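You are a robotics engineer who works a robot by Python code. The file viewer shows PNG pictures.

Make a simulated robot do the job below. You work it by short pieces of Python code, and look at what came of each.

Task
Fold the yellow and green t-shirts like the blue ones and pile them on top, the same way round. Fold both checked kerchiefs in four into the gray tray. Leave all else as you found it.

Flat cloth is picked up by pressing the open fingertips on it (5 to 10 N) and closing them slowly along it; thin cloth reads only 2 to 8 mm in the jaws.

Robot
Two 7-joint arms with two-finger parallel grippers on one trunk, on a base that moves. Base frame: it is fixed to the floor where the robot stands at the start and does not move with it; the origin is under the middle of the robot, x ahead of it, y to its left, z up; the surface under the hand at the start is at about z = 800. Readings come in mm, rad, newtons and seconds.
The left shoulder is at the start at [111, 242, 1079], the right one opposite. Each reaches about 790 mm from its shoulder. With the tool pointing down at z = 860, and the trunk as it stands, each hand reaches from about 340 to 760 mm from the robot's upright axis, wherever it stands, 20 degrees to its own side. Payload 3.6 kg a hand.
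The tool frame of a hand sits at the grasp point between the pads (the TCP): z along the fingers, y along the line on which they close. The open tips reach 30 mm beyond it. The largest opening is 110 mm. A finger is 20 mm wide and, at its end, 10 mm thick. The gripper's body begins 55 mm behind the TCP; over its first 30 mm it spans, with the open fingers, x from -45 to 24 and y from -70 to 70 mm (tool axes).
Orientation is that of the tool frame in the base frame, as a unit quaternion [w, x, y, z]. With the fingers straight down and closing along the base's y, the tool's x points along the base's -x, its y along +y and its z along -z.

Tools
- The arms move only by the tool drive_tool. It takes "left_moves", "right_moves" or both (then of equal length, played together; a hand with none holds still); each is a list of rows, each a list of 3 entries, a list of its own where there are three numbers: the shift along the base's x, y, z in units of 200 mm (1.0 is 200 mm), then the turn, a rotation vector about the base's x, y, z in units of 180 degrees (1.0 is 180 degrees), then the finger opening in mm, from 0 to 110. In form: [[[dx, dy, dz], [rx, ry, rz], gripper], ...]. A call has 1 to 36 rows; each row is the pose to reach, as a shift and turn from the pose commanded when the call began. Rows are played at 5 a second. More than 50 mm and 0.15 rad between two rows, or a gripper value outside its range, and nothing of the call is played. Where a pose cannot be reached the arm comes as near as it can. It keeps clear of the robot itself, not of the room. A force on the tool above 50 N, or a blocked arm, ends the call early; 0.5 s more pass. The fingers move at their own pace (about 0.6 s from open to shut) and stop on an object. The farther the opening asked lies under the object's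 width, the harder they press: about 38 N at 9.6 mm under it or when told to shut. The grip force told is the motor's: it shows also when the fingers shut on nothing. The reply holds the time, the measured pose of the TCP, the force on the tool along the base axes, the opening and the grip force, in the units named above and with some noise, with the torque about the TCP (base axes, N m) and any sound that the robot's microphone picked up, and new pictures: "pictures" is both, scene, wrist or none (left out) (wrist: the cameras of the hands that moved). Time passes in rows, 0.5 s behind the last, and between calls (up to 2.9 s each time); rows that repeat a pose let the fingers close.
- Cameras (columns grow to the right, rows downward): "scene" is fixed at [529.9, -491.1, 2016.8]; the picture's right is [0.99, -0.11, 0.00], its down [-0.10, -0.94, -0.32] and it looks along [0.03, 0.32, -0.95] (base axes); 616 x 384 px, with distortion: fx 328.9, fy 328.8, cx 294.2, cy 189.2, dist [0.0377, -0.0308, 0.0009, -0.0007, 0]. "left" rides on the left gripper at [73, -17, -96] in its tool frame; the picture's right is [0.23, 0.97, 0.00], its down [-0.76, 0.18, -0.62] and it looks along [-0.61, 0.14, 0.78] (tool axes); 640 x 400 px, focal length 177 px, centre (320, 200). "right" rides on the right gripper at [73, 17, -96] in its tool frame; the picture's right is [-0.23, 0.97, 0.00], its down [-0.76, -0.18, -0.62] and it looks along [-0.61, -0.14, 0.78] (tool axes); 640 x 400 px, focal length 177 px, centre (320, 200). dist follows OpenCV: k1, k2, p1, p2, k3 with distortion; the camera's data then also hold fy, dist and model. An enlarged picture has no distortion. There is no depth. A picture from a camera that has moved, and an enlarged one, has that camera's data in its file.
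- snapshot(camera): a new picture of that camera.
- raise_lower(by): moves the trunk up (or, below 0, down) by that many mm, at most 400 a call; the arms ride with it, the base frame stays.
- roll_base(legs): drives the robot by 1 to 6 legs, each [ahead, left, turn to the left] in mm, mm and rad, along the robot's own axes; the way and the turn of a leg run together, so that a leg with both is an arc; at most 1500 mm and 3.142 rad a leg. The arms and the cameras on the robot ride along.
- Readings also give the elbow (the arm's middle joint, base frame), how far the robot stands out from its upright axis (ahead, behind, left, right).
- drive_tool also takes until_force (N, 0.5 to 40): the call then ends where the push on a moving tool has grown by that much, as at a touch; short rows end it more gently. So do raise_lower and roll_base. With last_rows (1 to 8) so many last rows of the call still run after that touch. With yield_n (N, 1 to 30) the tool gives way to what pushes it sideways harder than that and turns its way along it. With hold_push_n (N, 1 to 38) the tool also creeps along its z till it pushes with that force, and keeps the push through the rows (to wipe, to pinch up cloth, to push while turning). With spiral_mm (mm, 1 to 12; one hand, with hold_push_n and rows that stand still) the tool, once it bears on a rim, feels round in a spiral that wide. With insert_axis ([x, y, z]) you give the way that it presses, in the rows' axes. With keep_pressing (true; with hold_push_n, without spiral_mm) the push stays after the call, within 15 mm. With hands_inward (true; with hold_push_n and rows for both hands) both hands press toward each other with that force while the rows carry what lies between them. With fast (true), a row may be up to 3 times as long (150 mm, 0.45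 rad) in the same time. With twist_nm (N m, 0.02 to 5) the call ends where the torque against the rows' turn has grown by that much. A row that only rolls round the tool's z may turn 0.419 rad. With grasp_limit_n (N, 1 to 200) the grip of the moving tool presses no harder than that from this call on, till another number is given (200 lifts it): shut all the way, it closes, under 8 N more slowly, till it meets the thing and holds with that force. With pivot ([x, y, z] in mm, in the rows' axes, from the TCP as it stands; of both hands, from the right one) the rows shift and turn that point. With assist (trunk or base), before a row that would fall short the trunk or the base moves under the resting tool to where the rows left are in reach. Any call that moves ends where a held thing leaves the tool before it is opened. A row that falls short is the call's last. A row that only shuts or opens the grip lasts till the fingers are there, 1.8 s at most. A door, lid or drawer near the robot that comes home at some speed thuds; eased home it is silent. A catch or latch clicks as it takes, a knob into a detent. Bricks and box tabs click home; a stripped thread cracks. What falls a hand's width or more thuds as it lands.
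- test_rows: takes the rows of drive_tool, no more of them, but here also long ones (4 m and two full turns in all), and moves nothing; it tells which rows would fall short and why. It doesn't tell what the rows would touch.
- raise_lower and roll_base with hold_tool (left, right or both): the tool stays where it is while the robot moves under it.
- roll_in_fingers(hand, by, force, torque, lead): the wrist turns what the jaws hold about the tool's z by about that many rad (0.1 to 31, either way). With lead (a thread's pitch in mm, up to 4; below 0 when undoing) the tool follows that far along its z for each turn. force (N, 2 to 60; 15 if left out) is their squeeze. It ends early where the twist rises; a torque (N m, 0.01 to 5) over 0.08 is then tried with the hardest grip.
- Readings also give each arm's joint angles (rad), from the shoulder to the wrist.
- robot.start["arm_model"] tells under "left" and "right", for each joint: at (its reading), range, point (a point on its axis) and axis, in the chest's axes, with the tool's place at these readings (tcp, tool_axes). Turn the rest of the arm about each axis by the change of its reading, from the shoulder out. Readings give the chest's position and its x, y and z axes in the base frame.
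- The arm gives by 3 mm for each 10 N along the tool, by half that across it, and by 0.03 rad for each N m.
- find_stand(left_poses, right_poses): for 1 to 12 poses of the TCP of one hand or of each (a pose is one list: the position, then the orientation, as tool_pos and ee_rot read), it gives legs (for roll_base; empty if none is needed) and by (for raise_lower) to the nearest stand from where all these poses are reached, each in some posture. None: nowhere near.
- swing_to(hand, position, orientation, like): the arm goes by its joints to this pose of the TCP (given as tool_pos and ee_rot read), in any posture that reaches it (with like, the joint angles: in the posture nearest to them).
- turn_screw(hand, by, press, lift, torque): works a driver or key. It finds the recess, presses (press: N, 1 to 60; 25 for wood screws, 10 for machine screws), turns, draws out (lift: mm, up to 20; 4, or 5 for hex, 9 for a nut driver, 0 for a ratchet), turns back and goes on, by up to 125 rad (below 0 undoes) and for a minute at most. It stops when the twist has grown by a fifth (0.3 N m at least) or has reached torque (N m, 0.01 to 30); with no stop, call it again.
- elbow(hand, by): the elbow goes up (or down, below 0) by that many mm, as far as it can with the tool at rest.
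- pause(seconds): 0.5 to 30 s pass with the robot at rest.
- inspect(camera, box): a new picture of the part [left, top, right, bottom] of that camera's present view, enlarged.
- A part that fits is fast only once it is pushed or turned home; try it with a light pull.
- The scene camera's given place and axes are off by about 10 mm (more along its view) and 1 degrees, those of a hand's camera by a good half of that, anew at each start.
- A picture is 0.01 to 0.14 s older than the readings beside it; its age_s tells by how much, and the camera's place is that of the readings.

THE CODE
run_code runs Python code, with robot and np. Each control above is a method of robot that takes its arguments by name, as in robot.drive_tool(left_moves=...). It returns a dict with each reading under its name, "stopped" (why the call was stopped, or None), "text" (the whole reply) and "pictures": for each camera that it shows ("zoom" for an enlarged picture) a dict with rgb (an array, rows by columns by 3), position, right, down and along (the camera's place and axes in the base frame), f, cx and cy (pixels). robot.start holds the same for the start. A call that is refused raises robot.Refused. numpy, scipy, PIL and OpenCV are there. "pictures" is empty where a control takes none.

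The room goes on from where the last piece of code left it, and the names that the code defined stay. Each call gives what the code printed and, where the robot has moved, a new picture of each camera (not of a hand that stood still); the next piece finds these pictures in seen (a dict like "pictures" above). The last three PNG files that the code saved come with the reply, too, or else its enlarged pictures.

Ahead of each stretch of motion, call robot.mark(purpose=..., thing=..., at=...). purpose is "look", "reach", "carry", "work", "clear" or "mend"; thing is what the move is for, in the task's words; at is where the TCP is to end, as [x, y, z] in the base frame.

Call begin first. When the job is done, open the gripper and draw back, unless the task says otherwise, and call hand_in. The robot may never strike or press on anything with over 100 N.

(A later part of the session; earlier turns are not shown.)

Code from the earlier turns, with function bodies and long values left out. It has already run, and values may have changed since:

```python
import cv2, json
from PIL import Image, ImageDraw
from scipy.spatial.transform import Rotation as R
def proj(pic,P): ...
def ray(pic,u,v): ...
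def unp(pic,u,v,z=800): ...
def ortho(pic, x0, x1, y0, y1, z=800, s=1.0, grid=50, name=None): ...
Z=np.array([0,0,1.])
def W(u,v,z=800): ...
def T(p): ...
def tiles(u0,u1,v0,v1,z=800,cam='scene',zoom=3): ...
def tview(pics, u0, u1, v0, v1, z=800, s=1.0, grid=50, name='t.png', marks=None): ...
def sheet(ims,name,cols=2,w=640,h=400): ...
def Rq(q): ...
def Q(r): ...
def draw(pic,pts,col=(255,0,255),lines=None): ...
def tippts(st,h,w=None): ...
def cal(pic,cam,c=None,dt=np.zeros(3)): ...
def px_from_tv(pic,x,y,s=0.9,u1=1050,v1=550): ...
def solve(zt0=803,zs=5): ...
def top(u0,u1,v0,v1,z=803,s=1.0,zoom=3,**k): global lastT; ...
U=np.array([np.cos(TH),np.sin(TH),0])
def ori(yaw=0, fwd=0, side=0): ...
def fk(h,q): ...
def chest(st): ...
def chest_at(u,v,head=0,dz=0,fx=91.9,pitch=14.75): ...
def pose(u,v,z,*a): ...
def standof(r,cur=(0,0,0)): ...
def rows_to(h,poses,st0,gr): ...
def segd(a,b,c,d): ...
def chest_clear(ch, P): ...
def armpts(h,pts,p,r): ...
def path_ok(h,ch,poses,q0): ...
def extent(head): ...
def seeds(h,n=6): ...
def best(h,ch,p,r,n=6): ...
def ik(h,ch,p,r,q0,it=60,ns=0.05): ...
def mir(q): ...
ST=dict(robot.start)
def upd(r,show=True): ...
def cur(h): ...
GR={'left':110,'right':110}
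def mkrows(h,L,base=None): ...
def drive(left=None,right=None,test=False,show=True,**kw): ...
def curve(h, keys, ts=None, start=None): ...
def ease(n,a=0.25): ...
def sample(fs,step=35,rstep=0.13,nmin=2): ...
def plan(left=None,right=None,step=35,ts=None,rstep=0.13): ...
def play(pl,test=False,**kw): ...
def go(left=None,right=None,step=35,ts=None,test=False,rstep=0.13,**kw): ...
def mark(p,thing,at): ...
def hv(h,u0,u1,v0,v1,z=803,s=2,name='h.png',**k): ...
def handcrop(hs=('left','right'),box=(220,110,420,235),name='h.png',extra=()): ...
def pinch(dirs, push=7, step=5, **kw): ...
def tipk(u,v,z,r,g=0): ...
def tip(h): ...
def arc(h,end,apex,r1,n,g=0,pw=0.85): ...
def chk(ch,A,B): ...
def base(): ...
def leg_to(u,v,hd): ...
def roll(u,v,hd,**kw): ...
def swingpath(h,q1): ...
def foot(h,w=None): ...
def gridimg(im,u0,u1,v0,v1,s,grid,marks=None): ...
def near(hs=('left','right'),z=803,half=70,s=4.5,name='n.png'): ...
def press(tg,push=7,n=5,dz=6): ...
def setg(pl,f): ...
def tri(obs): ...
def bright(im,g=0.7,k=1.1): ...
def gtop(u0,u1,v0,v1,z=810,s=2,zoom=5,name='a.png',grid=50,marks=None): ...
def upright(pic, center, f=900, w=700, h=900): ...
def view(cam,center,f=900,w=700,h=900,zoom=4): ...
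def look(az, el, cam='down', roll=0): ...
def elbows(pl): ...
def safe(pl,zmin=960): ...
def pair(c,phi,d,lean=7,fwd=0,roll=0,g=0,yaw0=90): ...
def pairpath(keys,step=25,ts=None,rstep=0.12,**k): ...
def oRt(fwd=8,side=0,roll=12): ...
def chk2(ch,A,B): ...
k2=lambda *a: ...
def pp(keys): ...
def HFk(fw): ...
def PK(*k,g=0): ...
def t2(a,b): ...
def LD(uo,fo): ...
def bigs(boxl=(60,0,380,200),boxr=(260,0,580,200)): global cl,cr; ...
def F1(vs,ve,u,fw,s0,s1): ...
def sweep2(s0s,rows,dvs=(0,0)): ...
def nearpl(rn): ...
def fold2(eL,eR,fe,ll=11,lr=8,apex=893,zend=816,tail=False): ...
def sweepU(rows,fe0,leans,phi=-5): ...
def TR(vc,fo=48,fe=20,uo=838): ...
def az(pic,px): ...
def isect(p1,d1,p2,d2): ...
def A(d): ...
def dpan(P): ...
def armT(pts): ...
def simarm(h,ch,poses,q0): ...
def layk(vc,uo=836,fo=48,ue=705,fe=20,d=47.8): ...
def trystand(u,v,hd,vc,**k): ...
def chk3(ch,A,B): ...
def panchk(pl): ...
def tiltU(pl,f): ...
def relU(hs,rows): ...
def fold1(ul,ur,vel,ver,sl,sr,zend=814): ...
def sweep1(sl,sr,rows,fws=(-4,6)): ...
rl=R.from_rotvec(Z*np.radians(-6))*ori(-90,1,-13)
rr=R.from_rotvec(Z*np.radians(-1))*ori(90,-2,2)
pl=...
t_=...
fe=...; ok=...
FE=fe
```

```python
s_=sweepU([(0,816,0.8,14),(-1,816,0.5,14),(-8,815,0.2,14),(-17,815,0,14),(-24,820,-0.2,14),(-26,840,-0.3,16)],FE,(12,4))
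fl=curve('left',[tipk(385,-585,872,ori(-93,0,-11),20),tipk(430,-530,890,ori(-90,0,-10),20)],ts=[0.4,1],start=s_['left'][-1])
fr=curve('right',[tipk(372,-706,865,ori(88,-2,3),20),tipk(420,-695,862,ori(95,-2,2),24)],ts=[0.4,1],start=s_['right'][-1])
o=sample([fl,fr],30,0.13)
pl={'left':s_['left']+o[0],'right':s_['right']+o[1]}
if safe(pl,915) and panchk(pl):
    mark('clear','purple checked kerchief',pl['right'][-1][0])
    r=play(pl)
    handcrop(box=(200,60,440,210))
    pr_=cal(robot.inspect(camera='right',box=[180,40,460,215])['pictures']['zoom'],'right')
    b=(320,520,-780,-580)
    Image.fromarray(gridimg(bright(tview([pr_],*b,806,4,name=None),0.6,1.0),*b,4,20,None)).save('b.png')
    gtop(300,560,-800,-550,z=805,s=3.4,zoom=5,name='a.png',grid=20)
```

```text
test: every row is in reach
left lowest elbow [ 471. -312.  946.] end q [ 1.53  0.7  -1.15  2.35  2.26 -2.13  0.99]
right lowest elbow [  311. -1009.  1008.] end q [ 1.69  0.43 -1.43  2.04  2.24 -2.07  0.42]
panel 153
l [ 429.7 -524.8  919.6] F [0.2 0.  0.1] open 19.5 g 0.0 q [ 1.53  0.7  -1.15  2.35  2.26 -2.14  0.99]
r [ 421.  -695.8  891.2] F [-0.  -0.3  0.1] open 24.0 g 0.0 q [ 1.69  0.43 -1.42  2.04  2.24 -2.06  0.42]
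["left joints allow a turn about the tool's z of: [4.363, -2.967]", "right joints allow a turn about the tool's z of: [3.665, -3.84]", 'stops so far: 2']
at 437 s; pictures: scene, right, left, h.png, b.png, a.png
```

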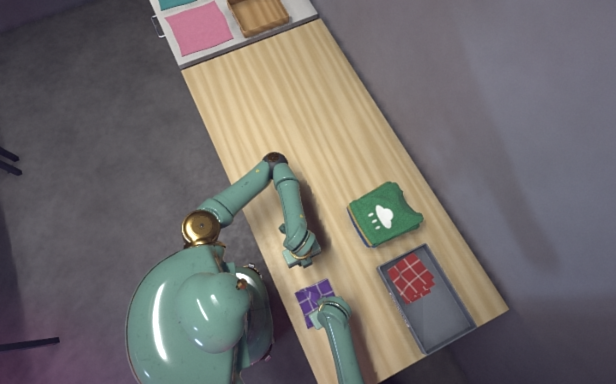

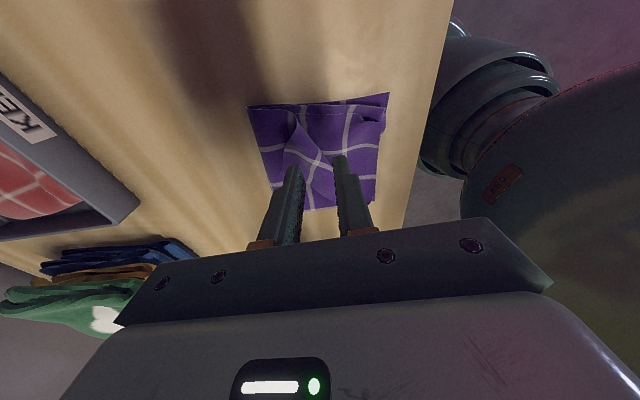

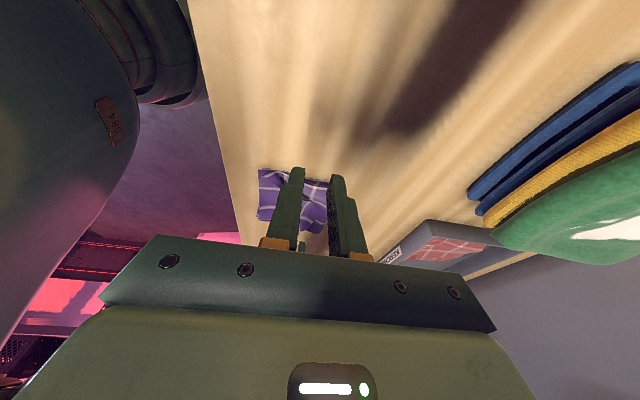

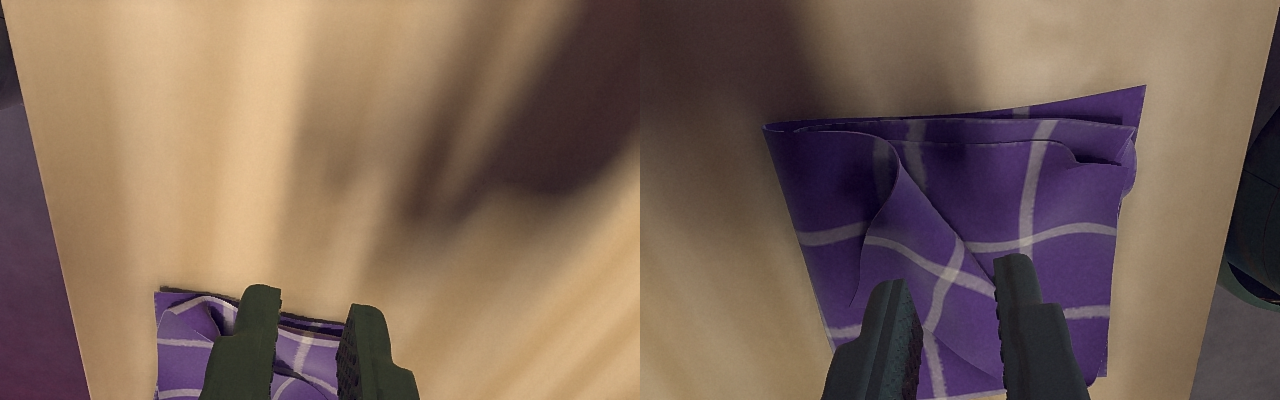

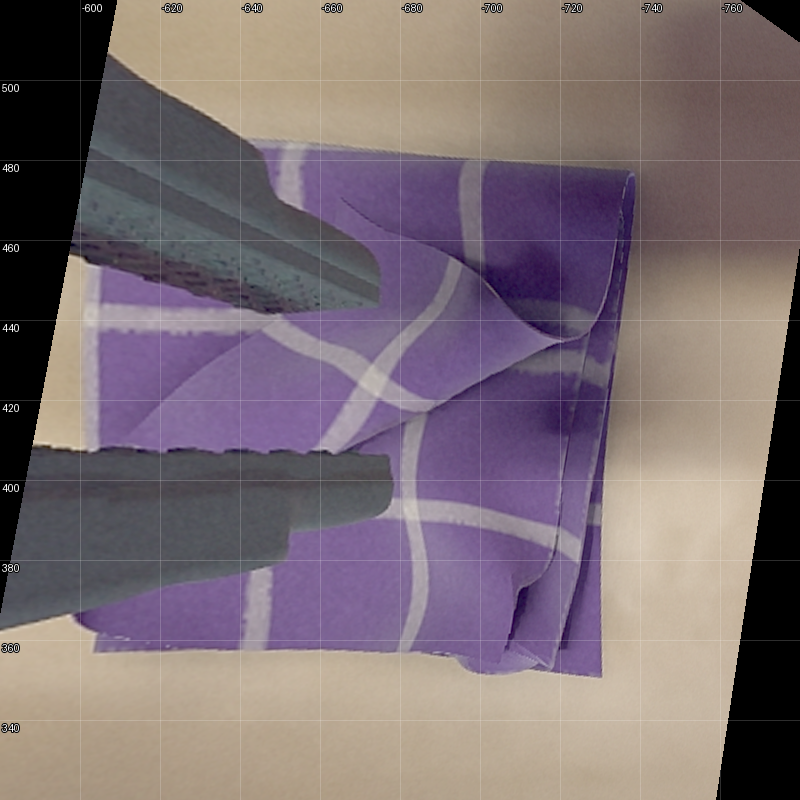

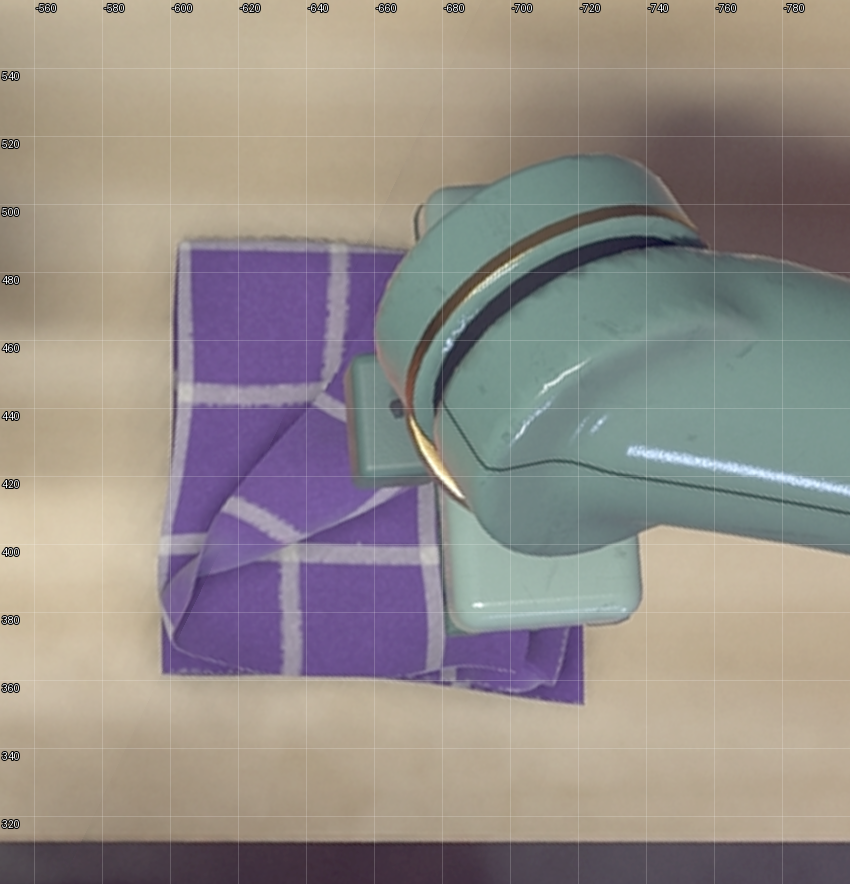

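```python
prA=cal(robot.inspect(camera='right',box=[240,80,400,180])['pictures']['zoom'],'right')
rD=ori(66,0,0)
pl=plan(right=[tipk(440,-688,845,ori(76,-1,1),24),tipk(447,-687,826,rD,24)],ts=[0.55,1],step=20)
if safe(pl,915) and panchk(pl):
    mark('mend','purple checked kerchief',pl['right'][-1][0])
    r=play(pl)
    near(('right',),z=807,half=55,s=7)
    prB=cal(robot.inspect(camera='right',box=[240,80,400,180])['pictures']['zoom'],'right')
    Image.fromarray(np.vstack([cv2.resize(bright(x['rgb'],0.5,1.0),(960,600)) for x in (prA,prB)])).save('a.png')
```

```text
test: every row is in reach
right lowest elbow [ 351. -960. 1040.] end q [ 1.69  0.37 -1.53  1.93  2.08 -1.96  0.82]
panel 154
l [ 429.4 -524.6  919.4] F [ 0.3 -0.   0.1] open 19.5 g 0.1 q [ 1.54  0.7  -1.15  2.35  2.26 -2.14  1.  ]
r [ 447.  -687.5  856.1] F [-0.  -0.4  0.1] open 24.0 g 0.0 q [ 1.69  0.37 -1.53  1.94  2.09 -1.97  0.82]
["right joints allow a turn about the tool's z of: [3.142, -4.189]", 'stops so far: 2']
at 438 s; pictures: scene, right, n.png, a.png
```

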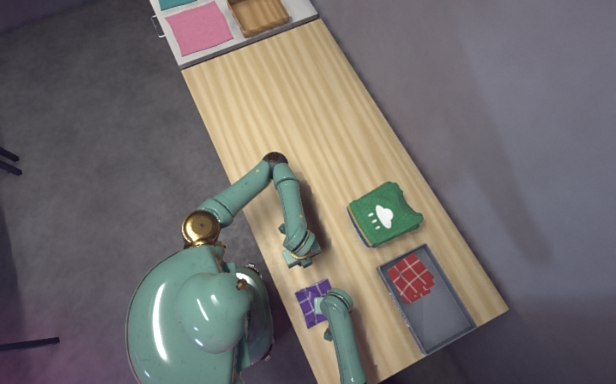

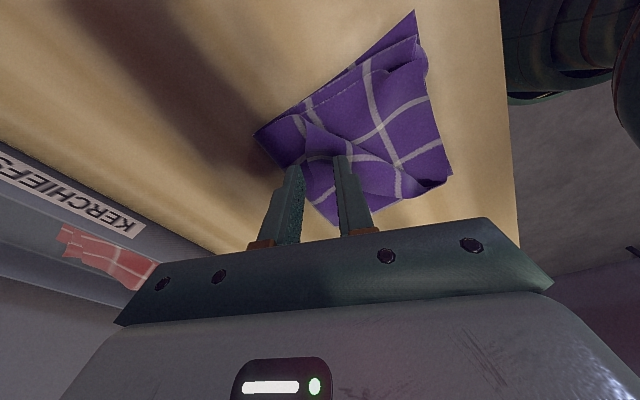

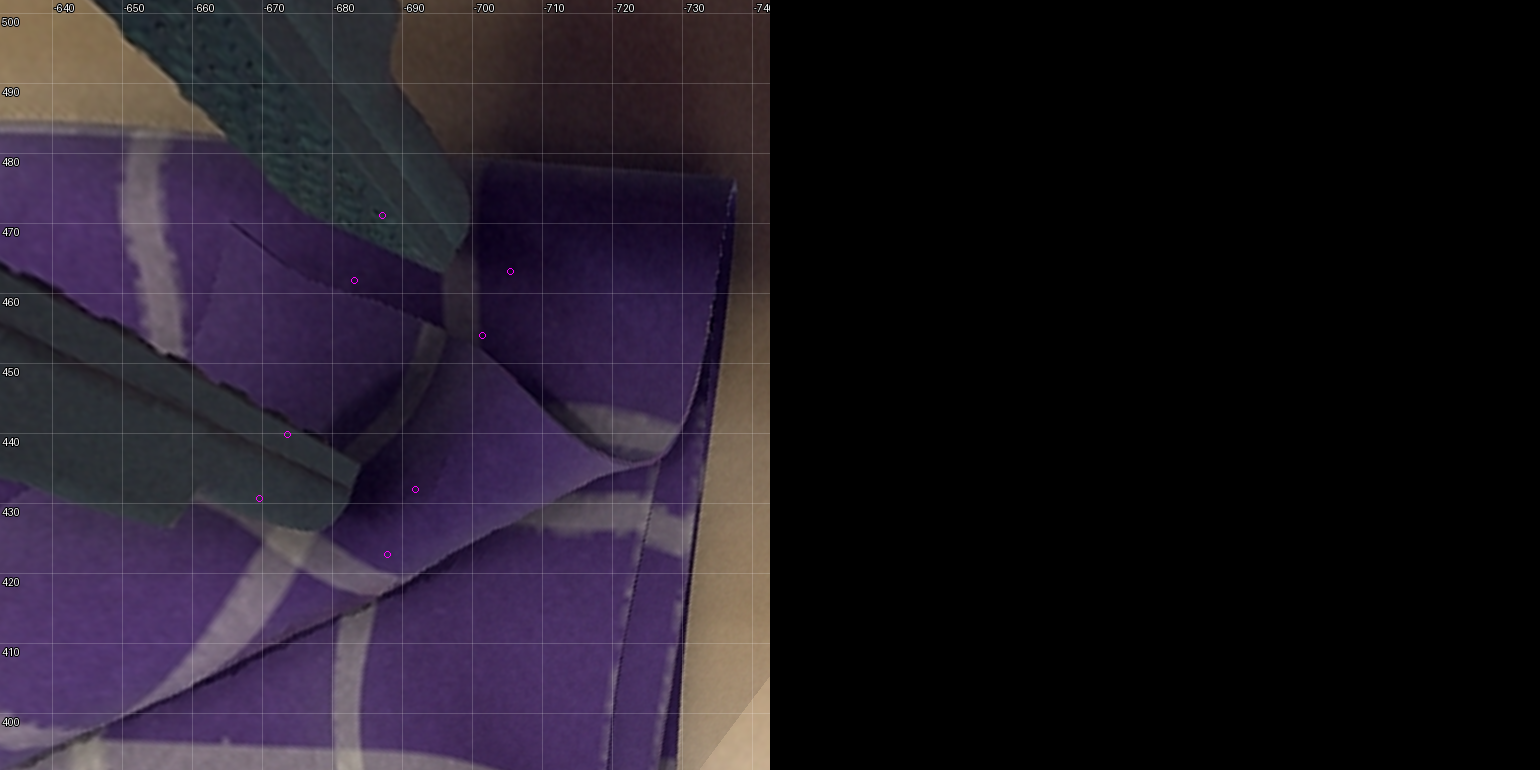

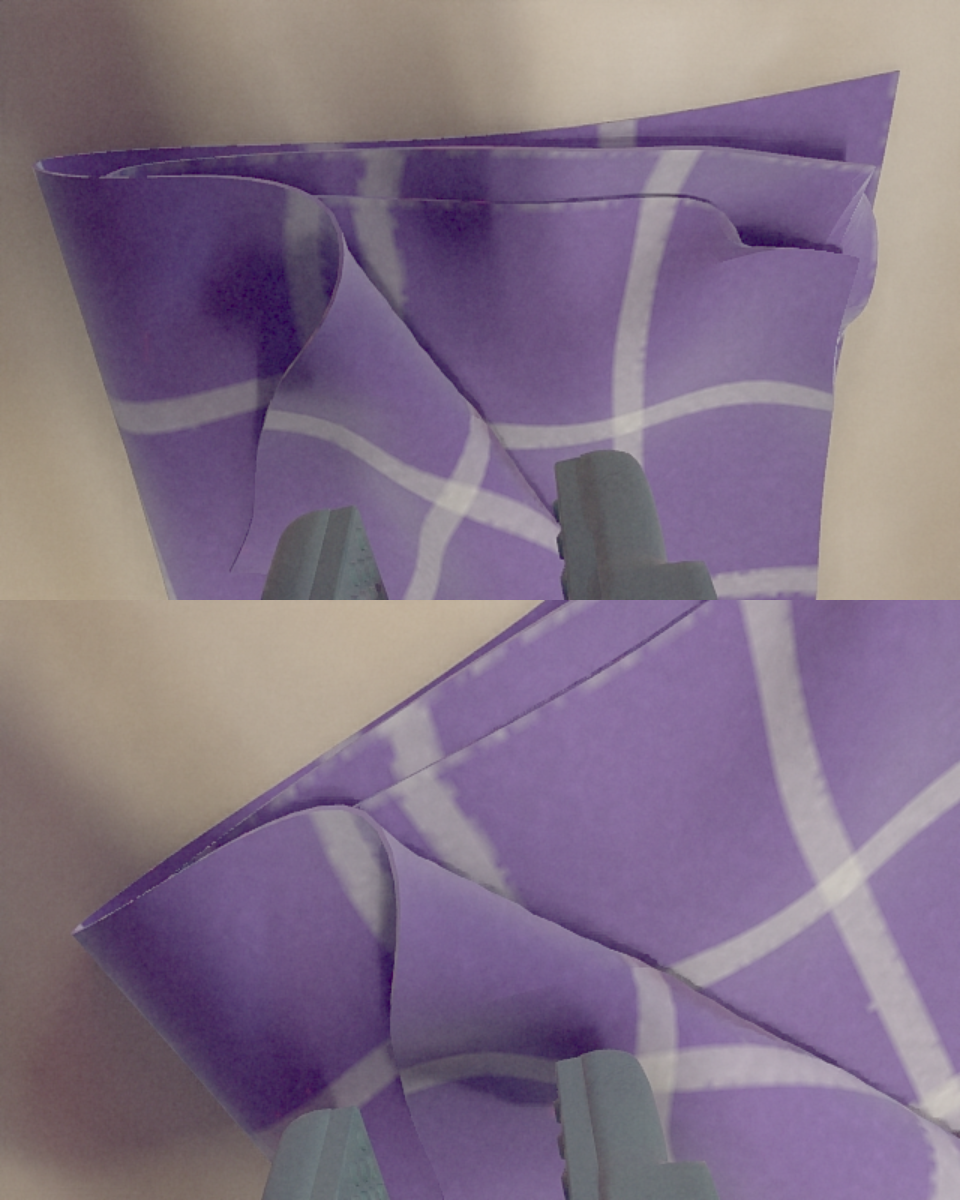

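```python
def t3(a,b): P,e=tri([(prA,np.array(a)/1.5),(prB,(np.array(b)-[0,600])/1.5)]); return P.round(1),e
print('edge at cross line',t3((266,420),(404,1081)))
print('line on hinge',t3((479,412),(650,966)))
print('under layer line at edge',t3((303,191),(330,809)))
print('hinge end',t3((325,200),(360,808)))
print('fold corner',t3((38,163),(74,933)))
```

```text
edge at cross line (array([ 453.7, -695.6,  810.3]), [array([ 0.2, -0.4]), array([0. , 0.5])])
line on hinge (array([ 418.9, -681.8,  791.4]), [array([-0.7,  1.1]), array([ 0.4, -1.7])])
under layer line at edge (array([ 439.3, -728. ,  805.3]), [array([-0.3,  0.4]), array([ 0.1, -0.6])])
hinge end (array([ 436.7, -725.6,  802.9]), [array([-0.5,  0.6]), array([ 0.2, -1. ])])
fold corner (array([ 477.9, -737.3,  803.1]), [array([-0.9,  1.9]), array([-0. , -2.4])])
at 438 s; pictures: none, as the robot has not moved
```

```python
nE=R.from_rotvec(Z*np.radians(66-90)).apply(U); c=W(448.5,-688,805)
mark('mend','purple checked kerchief',c+30*Z)
L=[tipk(448,-688,815,rD,24),tipk(448.5,-688,805,rD,24),tipk(448.5,-688,804.5,rD,24)]
for g in (19,14,9,4,0,0,0):
    p=c-0.5*Z-nE*(24-max(g,3))/2; L.append((p+30*Z,rD,g))
r=drive(right=L)
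print(tip('right'))
handcrop(('right',),box=(240,90,400,190))
```

```text
l [ 429.4 -524.6  919.4] F [0.4 0.3 0.2] open 19.5 g 0.0 q [ 1.54  0.7  -1.15  2.35  2.26 -2.14  1.  ]
r [ 439.4 -683.5  834.5] F [ 0.4 -0.1  0.3] open 1.5 g 37.9 q [ 1.64  0.36 -1.55  1.96  2.01 -1.93  0.84]
["right joints allow a turn about the tool's z of: [2.967, -4.189]", 'stops so far: 2']
[ 439.565 -683.407  804.501]
at 441 s; pictures: scene, right, h.png
```

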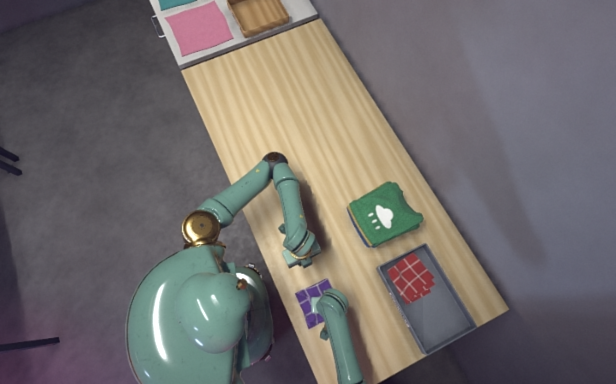

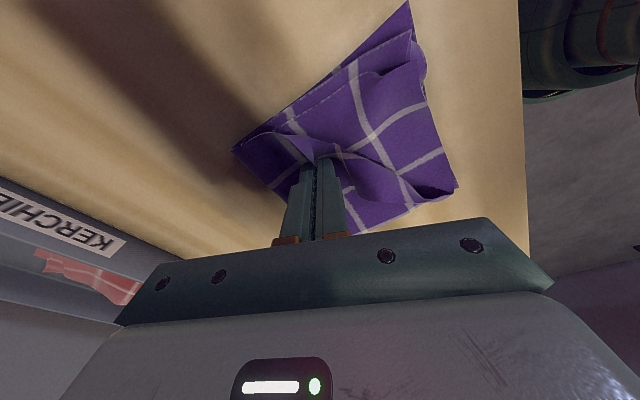

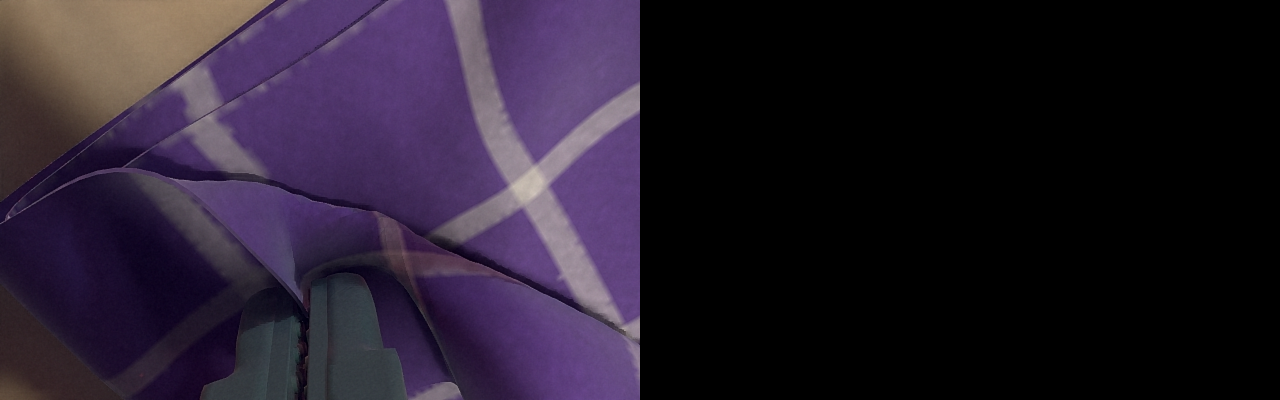

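```python
pl=plan(right=[tipk(433,-688,822,ori(78,0,0)),tipk(412,-701,830,ori(112,0,0)),tipk(392,-714,819,ori(145,0,0))],ts=[0.25,0.62,1],step=15,rstep=0.14)
if safe(pl,915) and panchk(pl):
    mark('mend','purple checked kerchief',pl['right'][-1][0])
    r=play(pl)
    handcrop(('right',),box=(200,70,440,220))
    gtop(300,560,-800,-550,z=805,s=3.4,zoom=5,name='a.png',grid=20)
    z=robot.inspect(camera='left',box=[230,150,350,240])['pictures']['zoom']
    Image.fromarray(bright(z['rgb'],0.55,1.0)).save('b.png')
```

```text
test: every row is in reach
right lowest elbow [ 320. -989.  988.] end q [ 1.48  0.49 -1.37  2.18  2.13 -2.22 -0.33]
panel 156
l [ 429.4 -524.6  919.3] F [0.3 0.2 0. ] open 19.5 g 0.1 q [ 1.53  0.7  -1.15  2.35  2.26 -2.14  1.  ]
r [ 391.9 -714.1  848.9] F [ 0.1 -0.  -0.1] open 1.5 g 38.2 q [ 1.47  0.48 -1.35  2.18  2.14 -2.24 -0.32]
["right joints allow a turn about the tool's z of: [3.665, -2.967]", 'stops so far: 2']
at 444 s; pictures: scene, right, h.png, a.png, b.png
```

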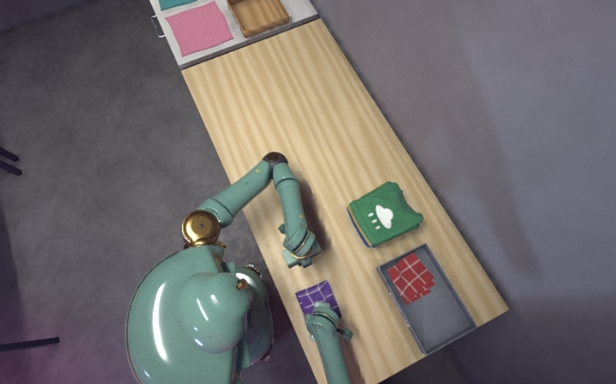

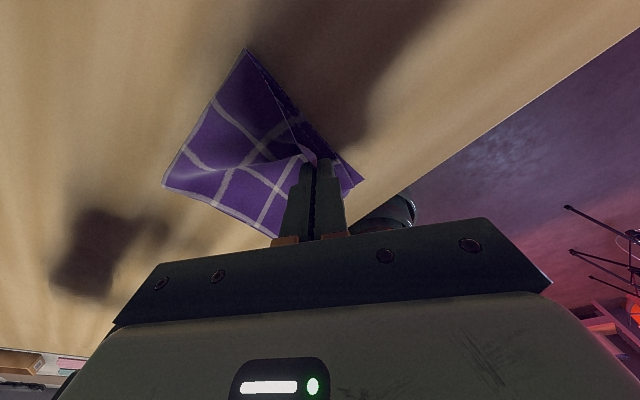

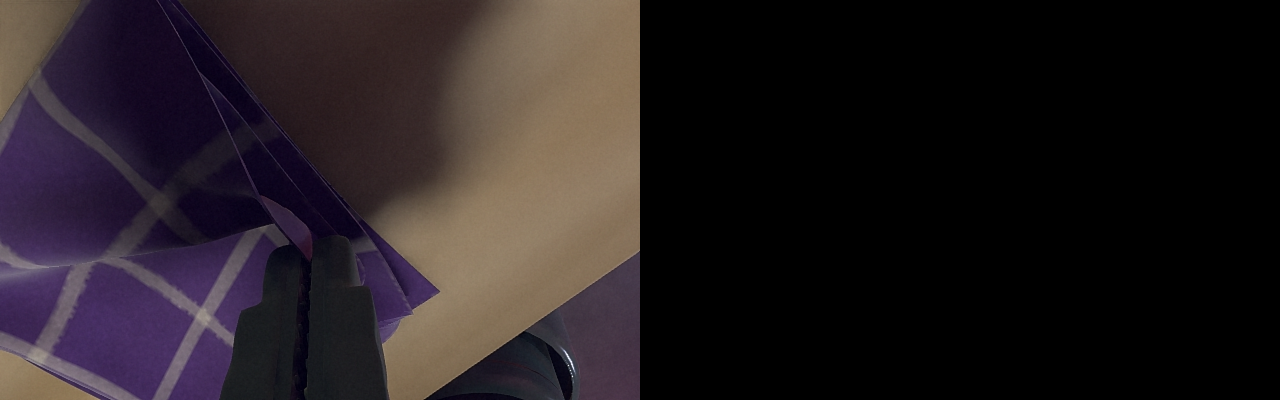

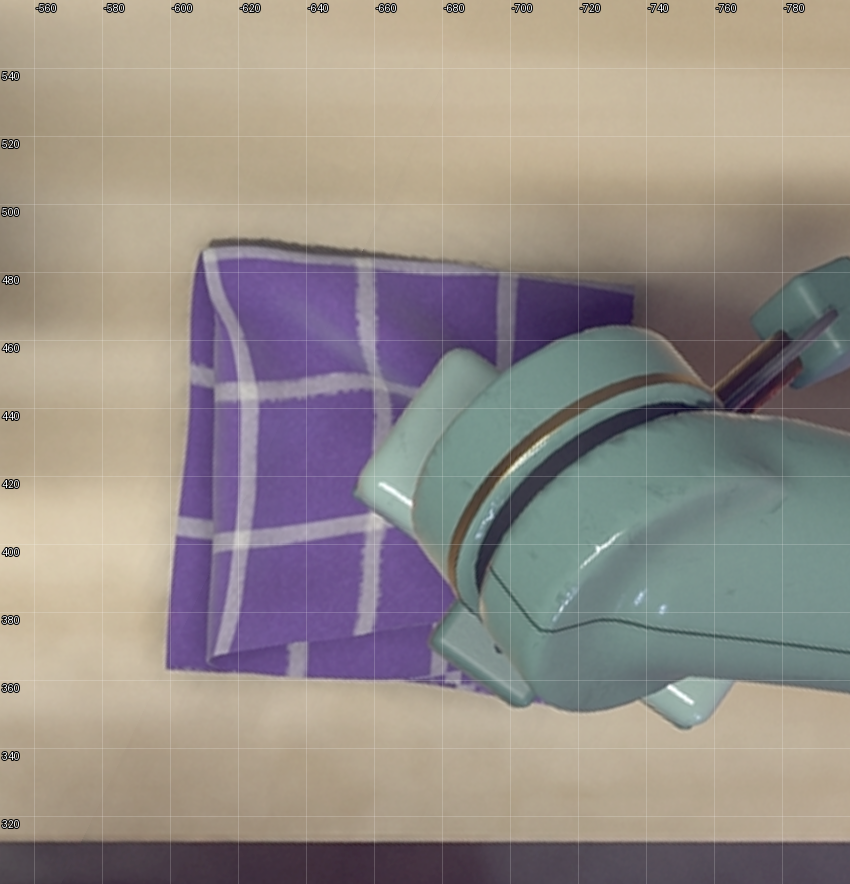

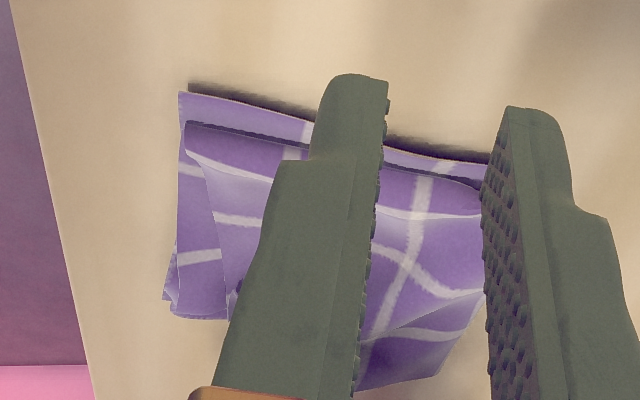

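```python
r1=ori(140,0,0)
L=[tipk(388,-707,817,ori(143,0,0)),tipk(384,-700,815,r1),tipk(382,-697,815,r1)]
mark('mend','purple checked kerchief',L[-1][0])
r=drive(right=L)
handcrop(('right',),box=(160,40,400,240))
gtop(300,560,-800,-550,z=805,s=3.4,zoom=5,name='a.png',grid=20)
```

```text
l [ 429.4 -524.7  919.4] F [0.3 0.2 0. ] open 19.5 g 0.0 q [ 1.54  0.7  -1.15  2.35  2.26 -2.14  1.  ]
r [ 381.4 -697.2  845.4] F [ 0.1 -0.1 -0.3] open 1.5 g 38.0 q [ 1.49  0.44 -1.4   2.2   2.11 -2.21 -0.18]
["right joints allow a turn about the tool's z of: [3.491, -3.142]", 'stops so far: 2']
at 445 s; pictures: scene, right, h.png, a.png
```

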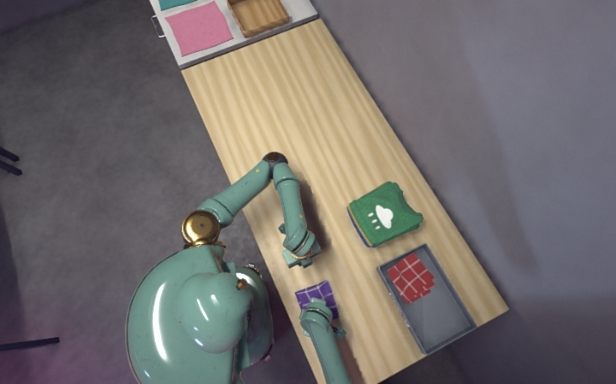

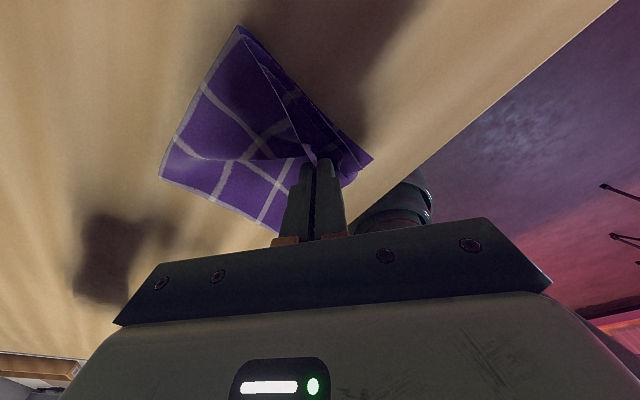

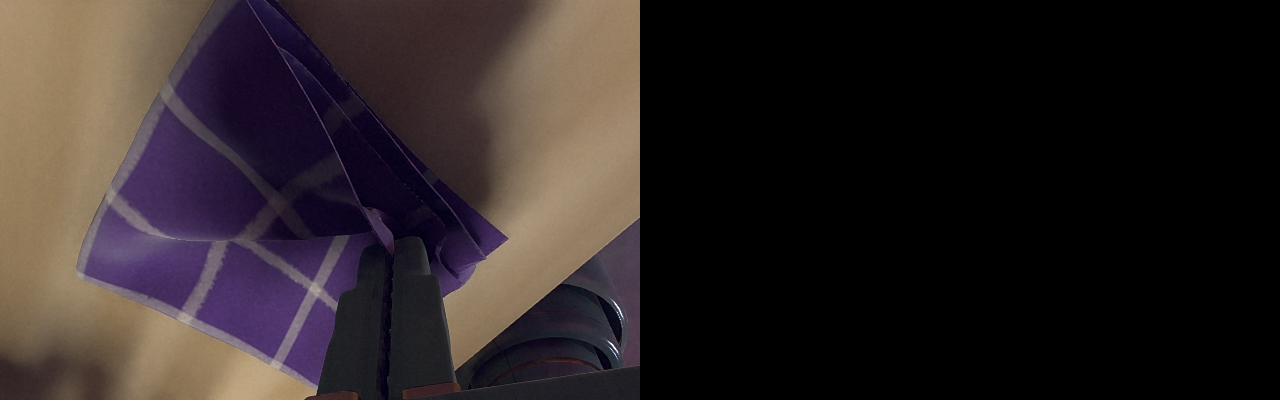

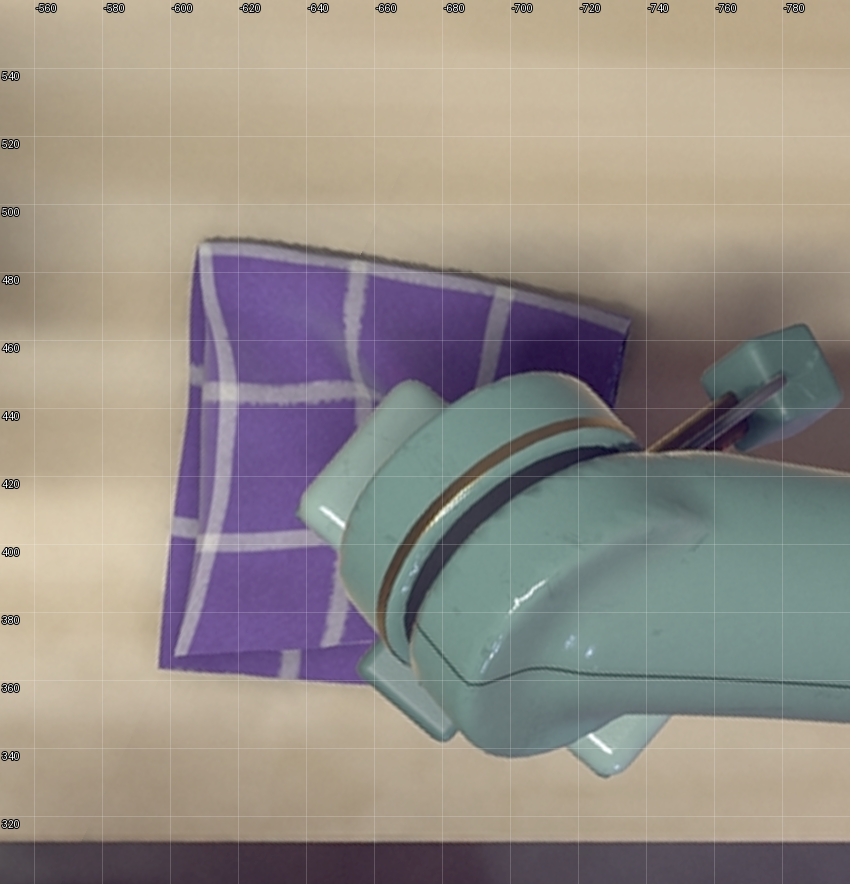

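```python
print(tip('right'),GR)
gtop(300,560,-800,-550,z=805,s=3.4,zoom=5,name='a.png',grid=20)
gtop(630,900,-990,-620,z=808,s=3,zoom=6,name='c.png',grid=20)
```

```text
[ 381.491 -697.35   815.4  ] {'left': 20.0, 'right': 0}
at 445 s; pictures: a.png, c.png
```

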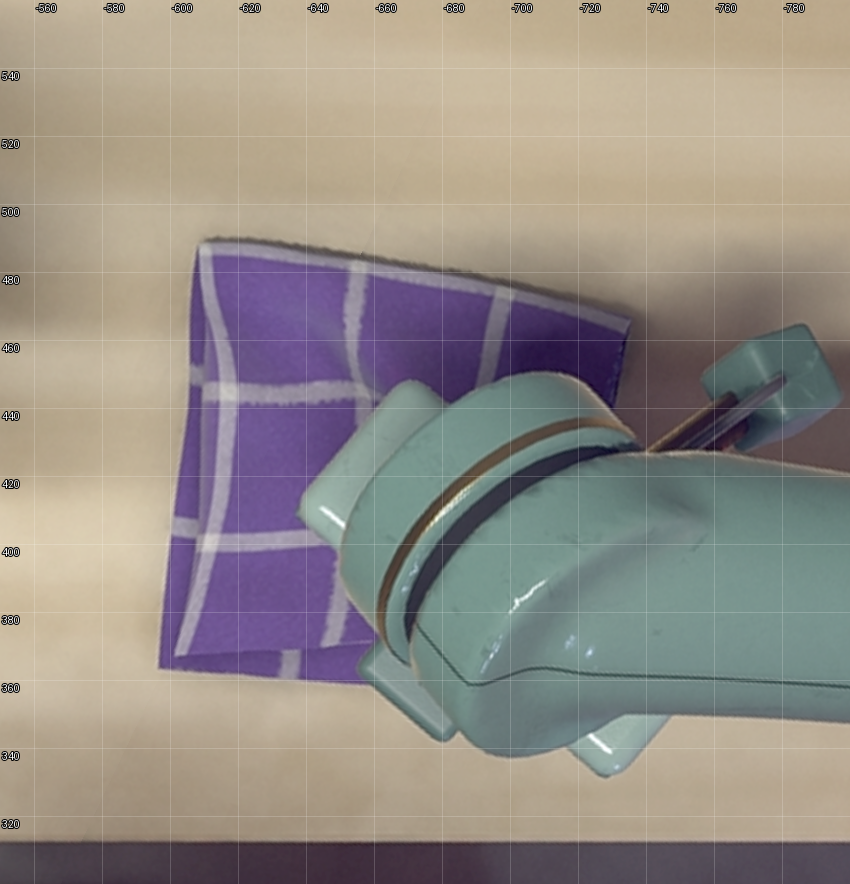

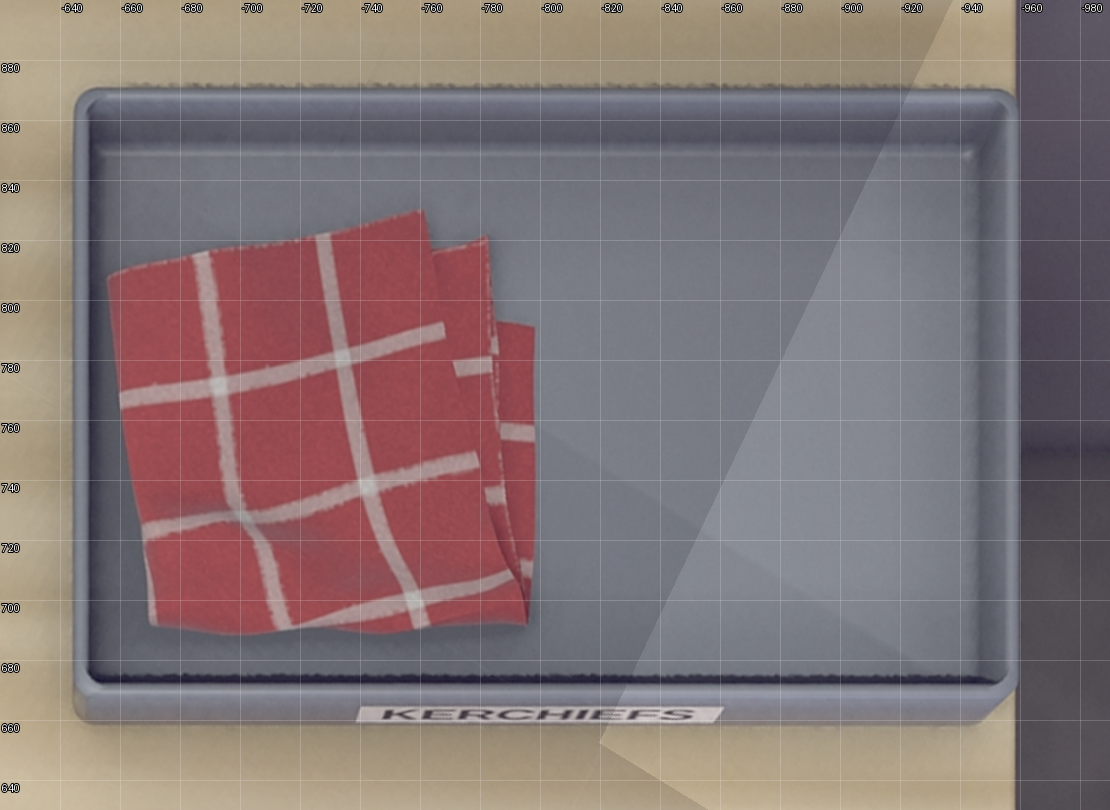

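```python
p=robot.snapshot(camera='right')['pictures']['right']; Image.fromarray(p['rgb']).resize((1280,800),Image.LANCZOS).save('h0.png')
handcrop(('right',),box=(200,90,440,240))
near(('right',),z=805,half=90,s=4.5)
```

```text
at 445 s; pictures: h0.png, h.png, n.png
```

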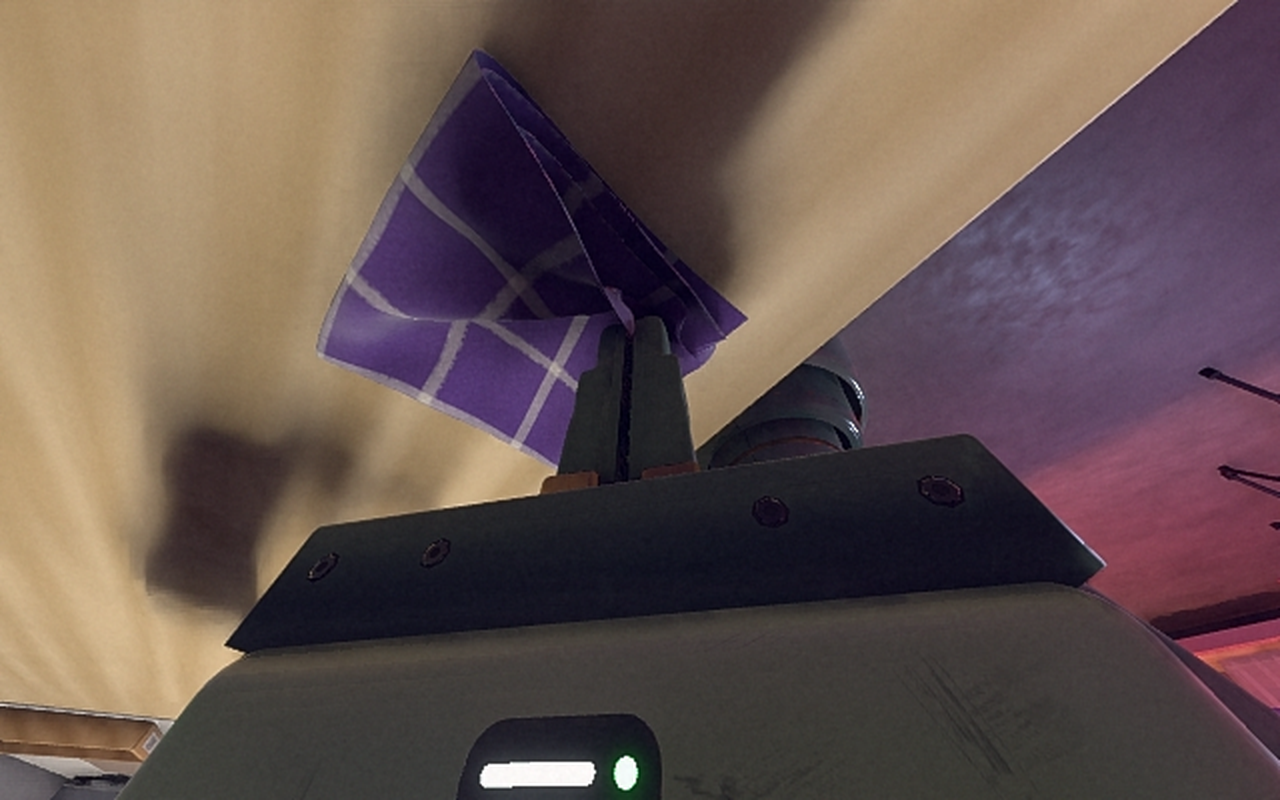

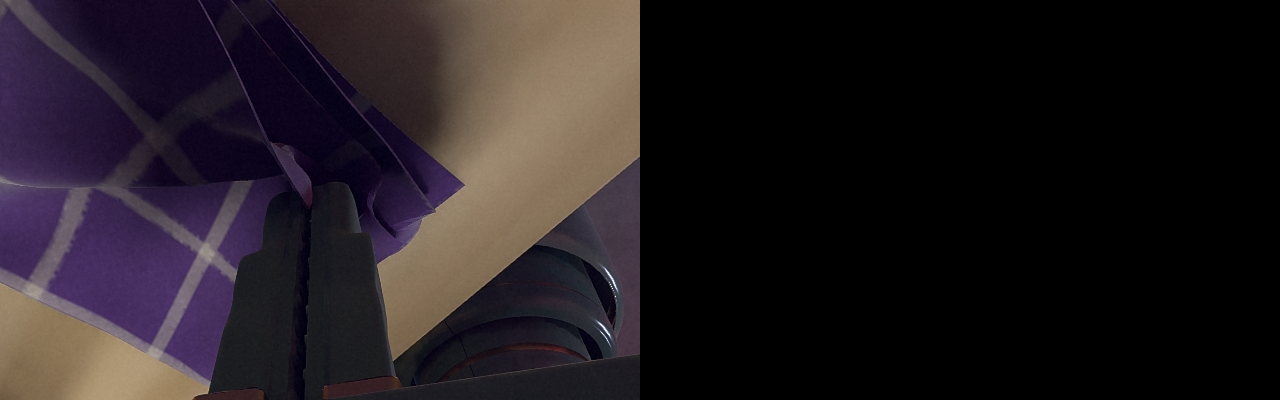

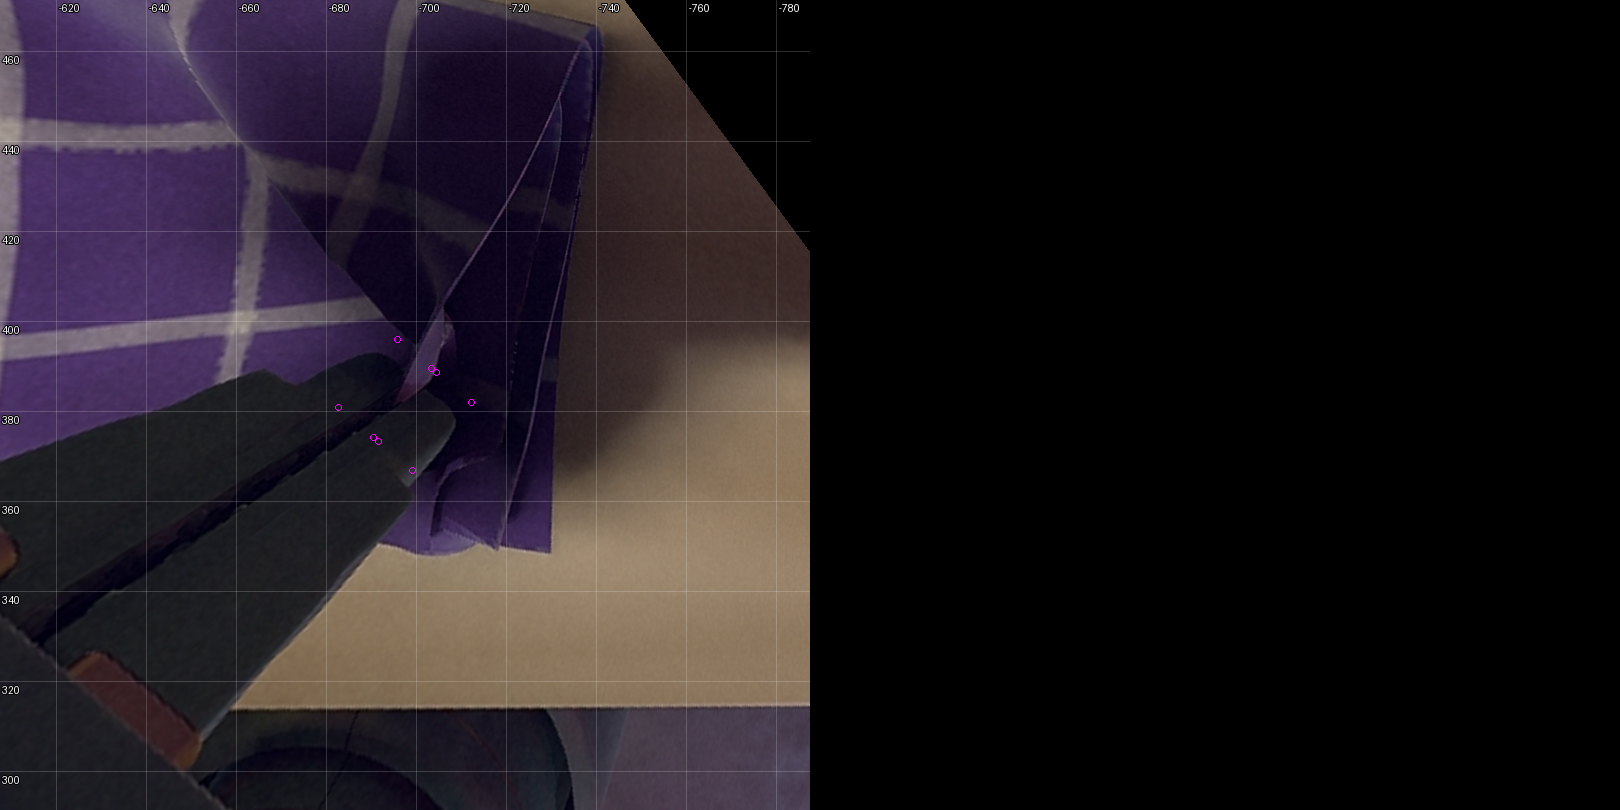

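```python
d=np.array([-0.77,-0.64]); t=tip('right')
r0=ori(140,0,0)
def kk(s,z,g,r=r0): return tipk(t[0]+d[0]*s,t[1]+d[1]*s,z,r,g)
rows=[kk(3,815.5,14),kk(6,815.5,16),kk(12,817,16),kk(20,821,16),kk(27,830,16),kk(30,846,18)]
print(drive(right=rows,test=True)['text'][:200])
mark('clear','purple kerchief',rows[-1][0])
drive(right=rows)
handcrop(('right',),box=(200,60,440,210))
near(('right',),z=805,half=90,s=4.5)
```

```text
test: every row is in reach
every row is in reach
l [ 429.4 -524.6  919.4] F [ 0.2  0.3 -0.1] open 19.5 g 0.2 q [ 1.53  0.7  -1.15  2.35  2.26 -2.14  1.  ]
r [ 358.1 -716.6  875.6] F [ 0.1 -0.1 -0.1] open 16.5 g 0.0 q [ 1.58  0.52 -1.39  2.33  2.22 -2.18 -0.13]
["right joints allow a turn about the tool's z of: [4.363, -3.316]", 'stops so far: 2']
at 446 s; pictures: scene, right, h.png, n.png
```

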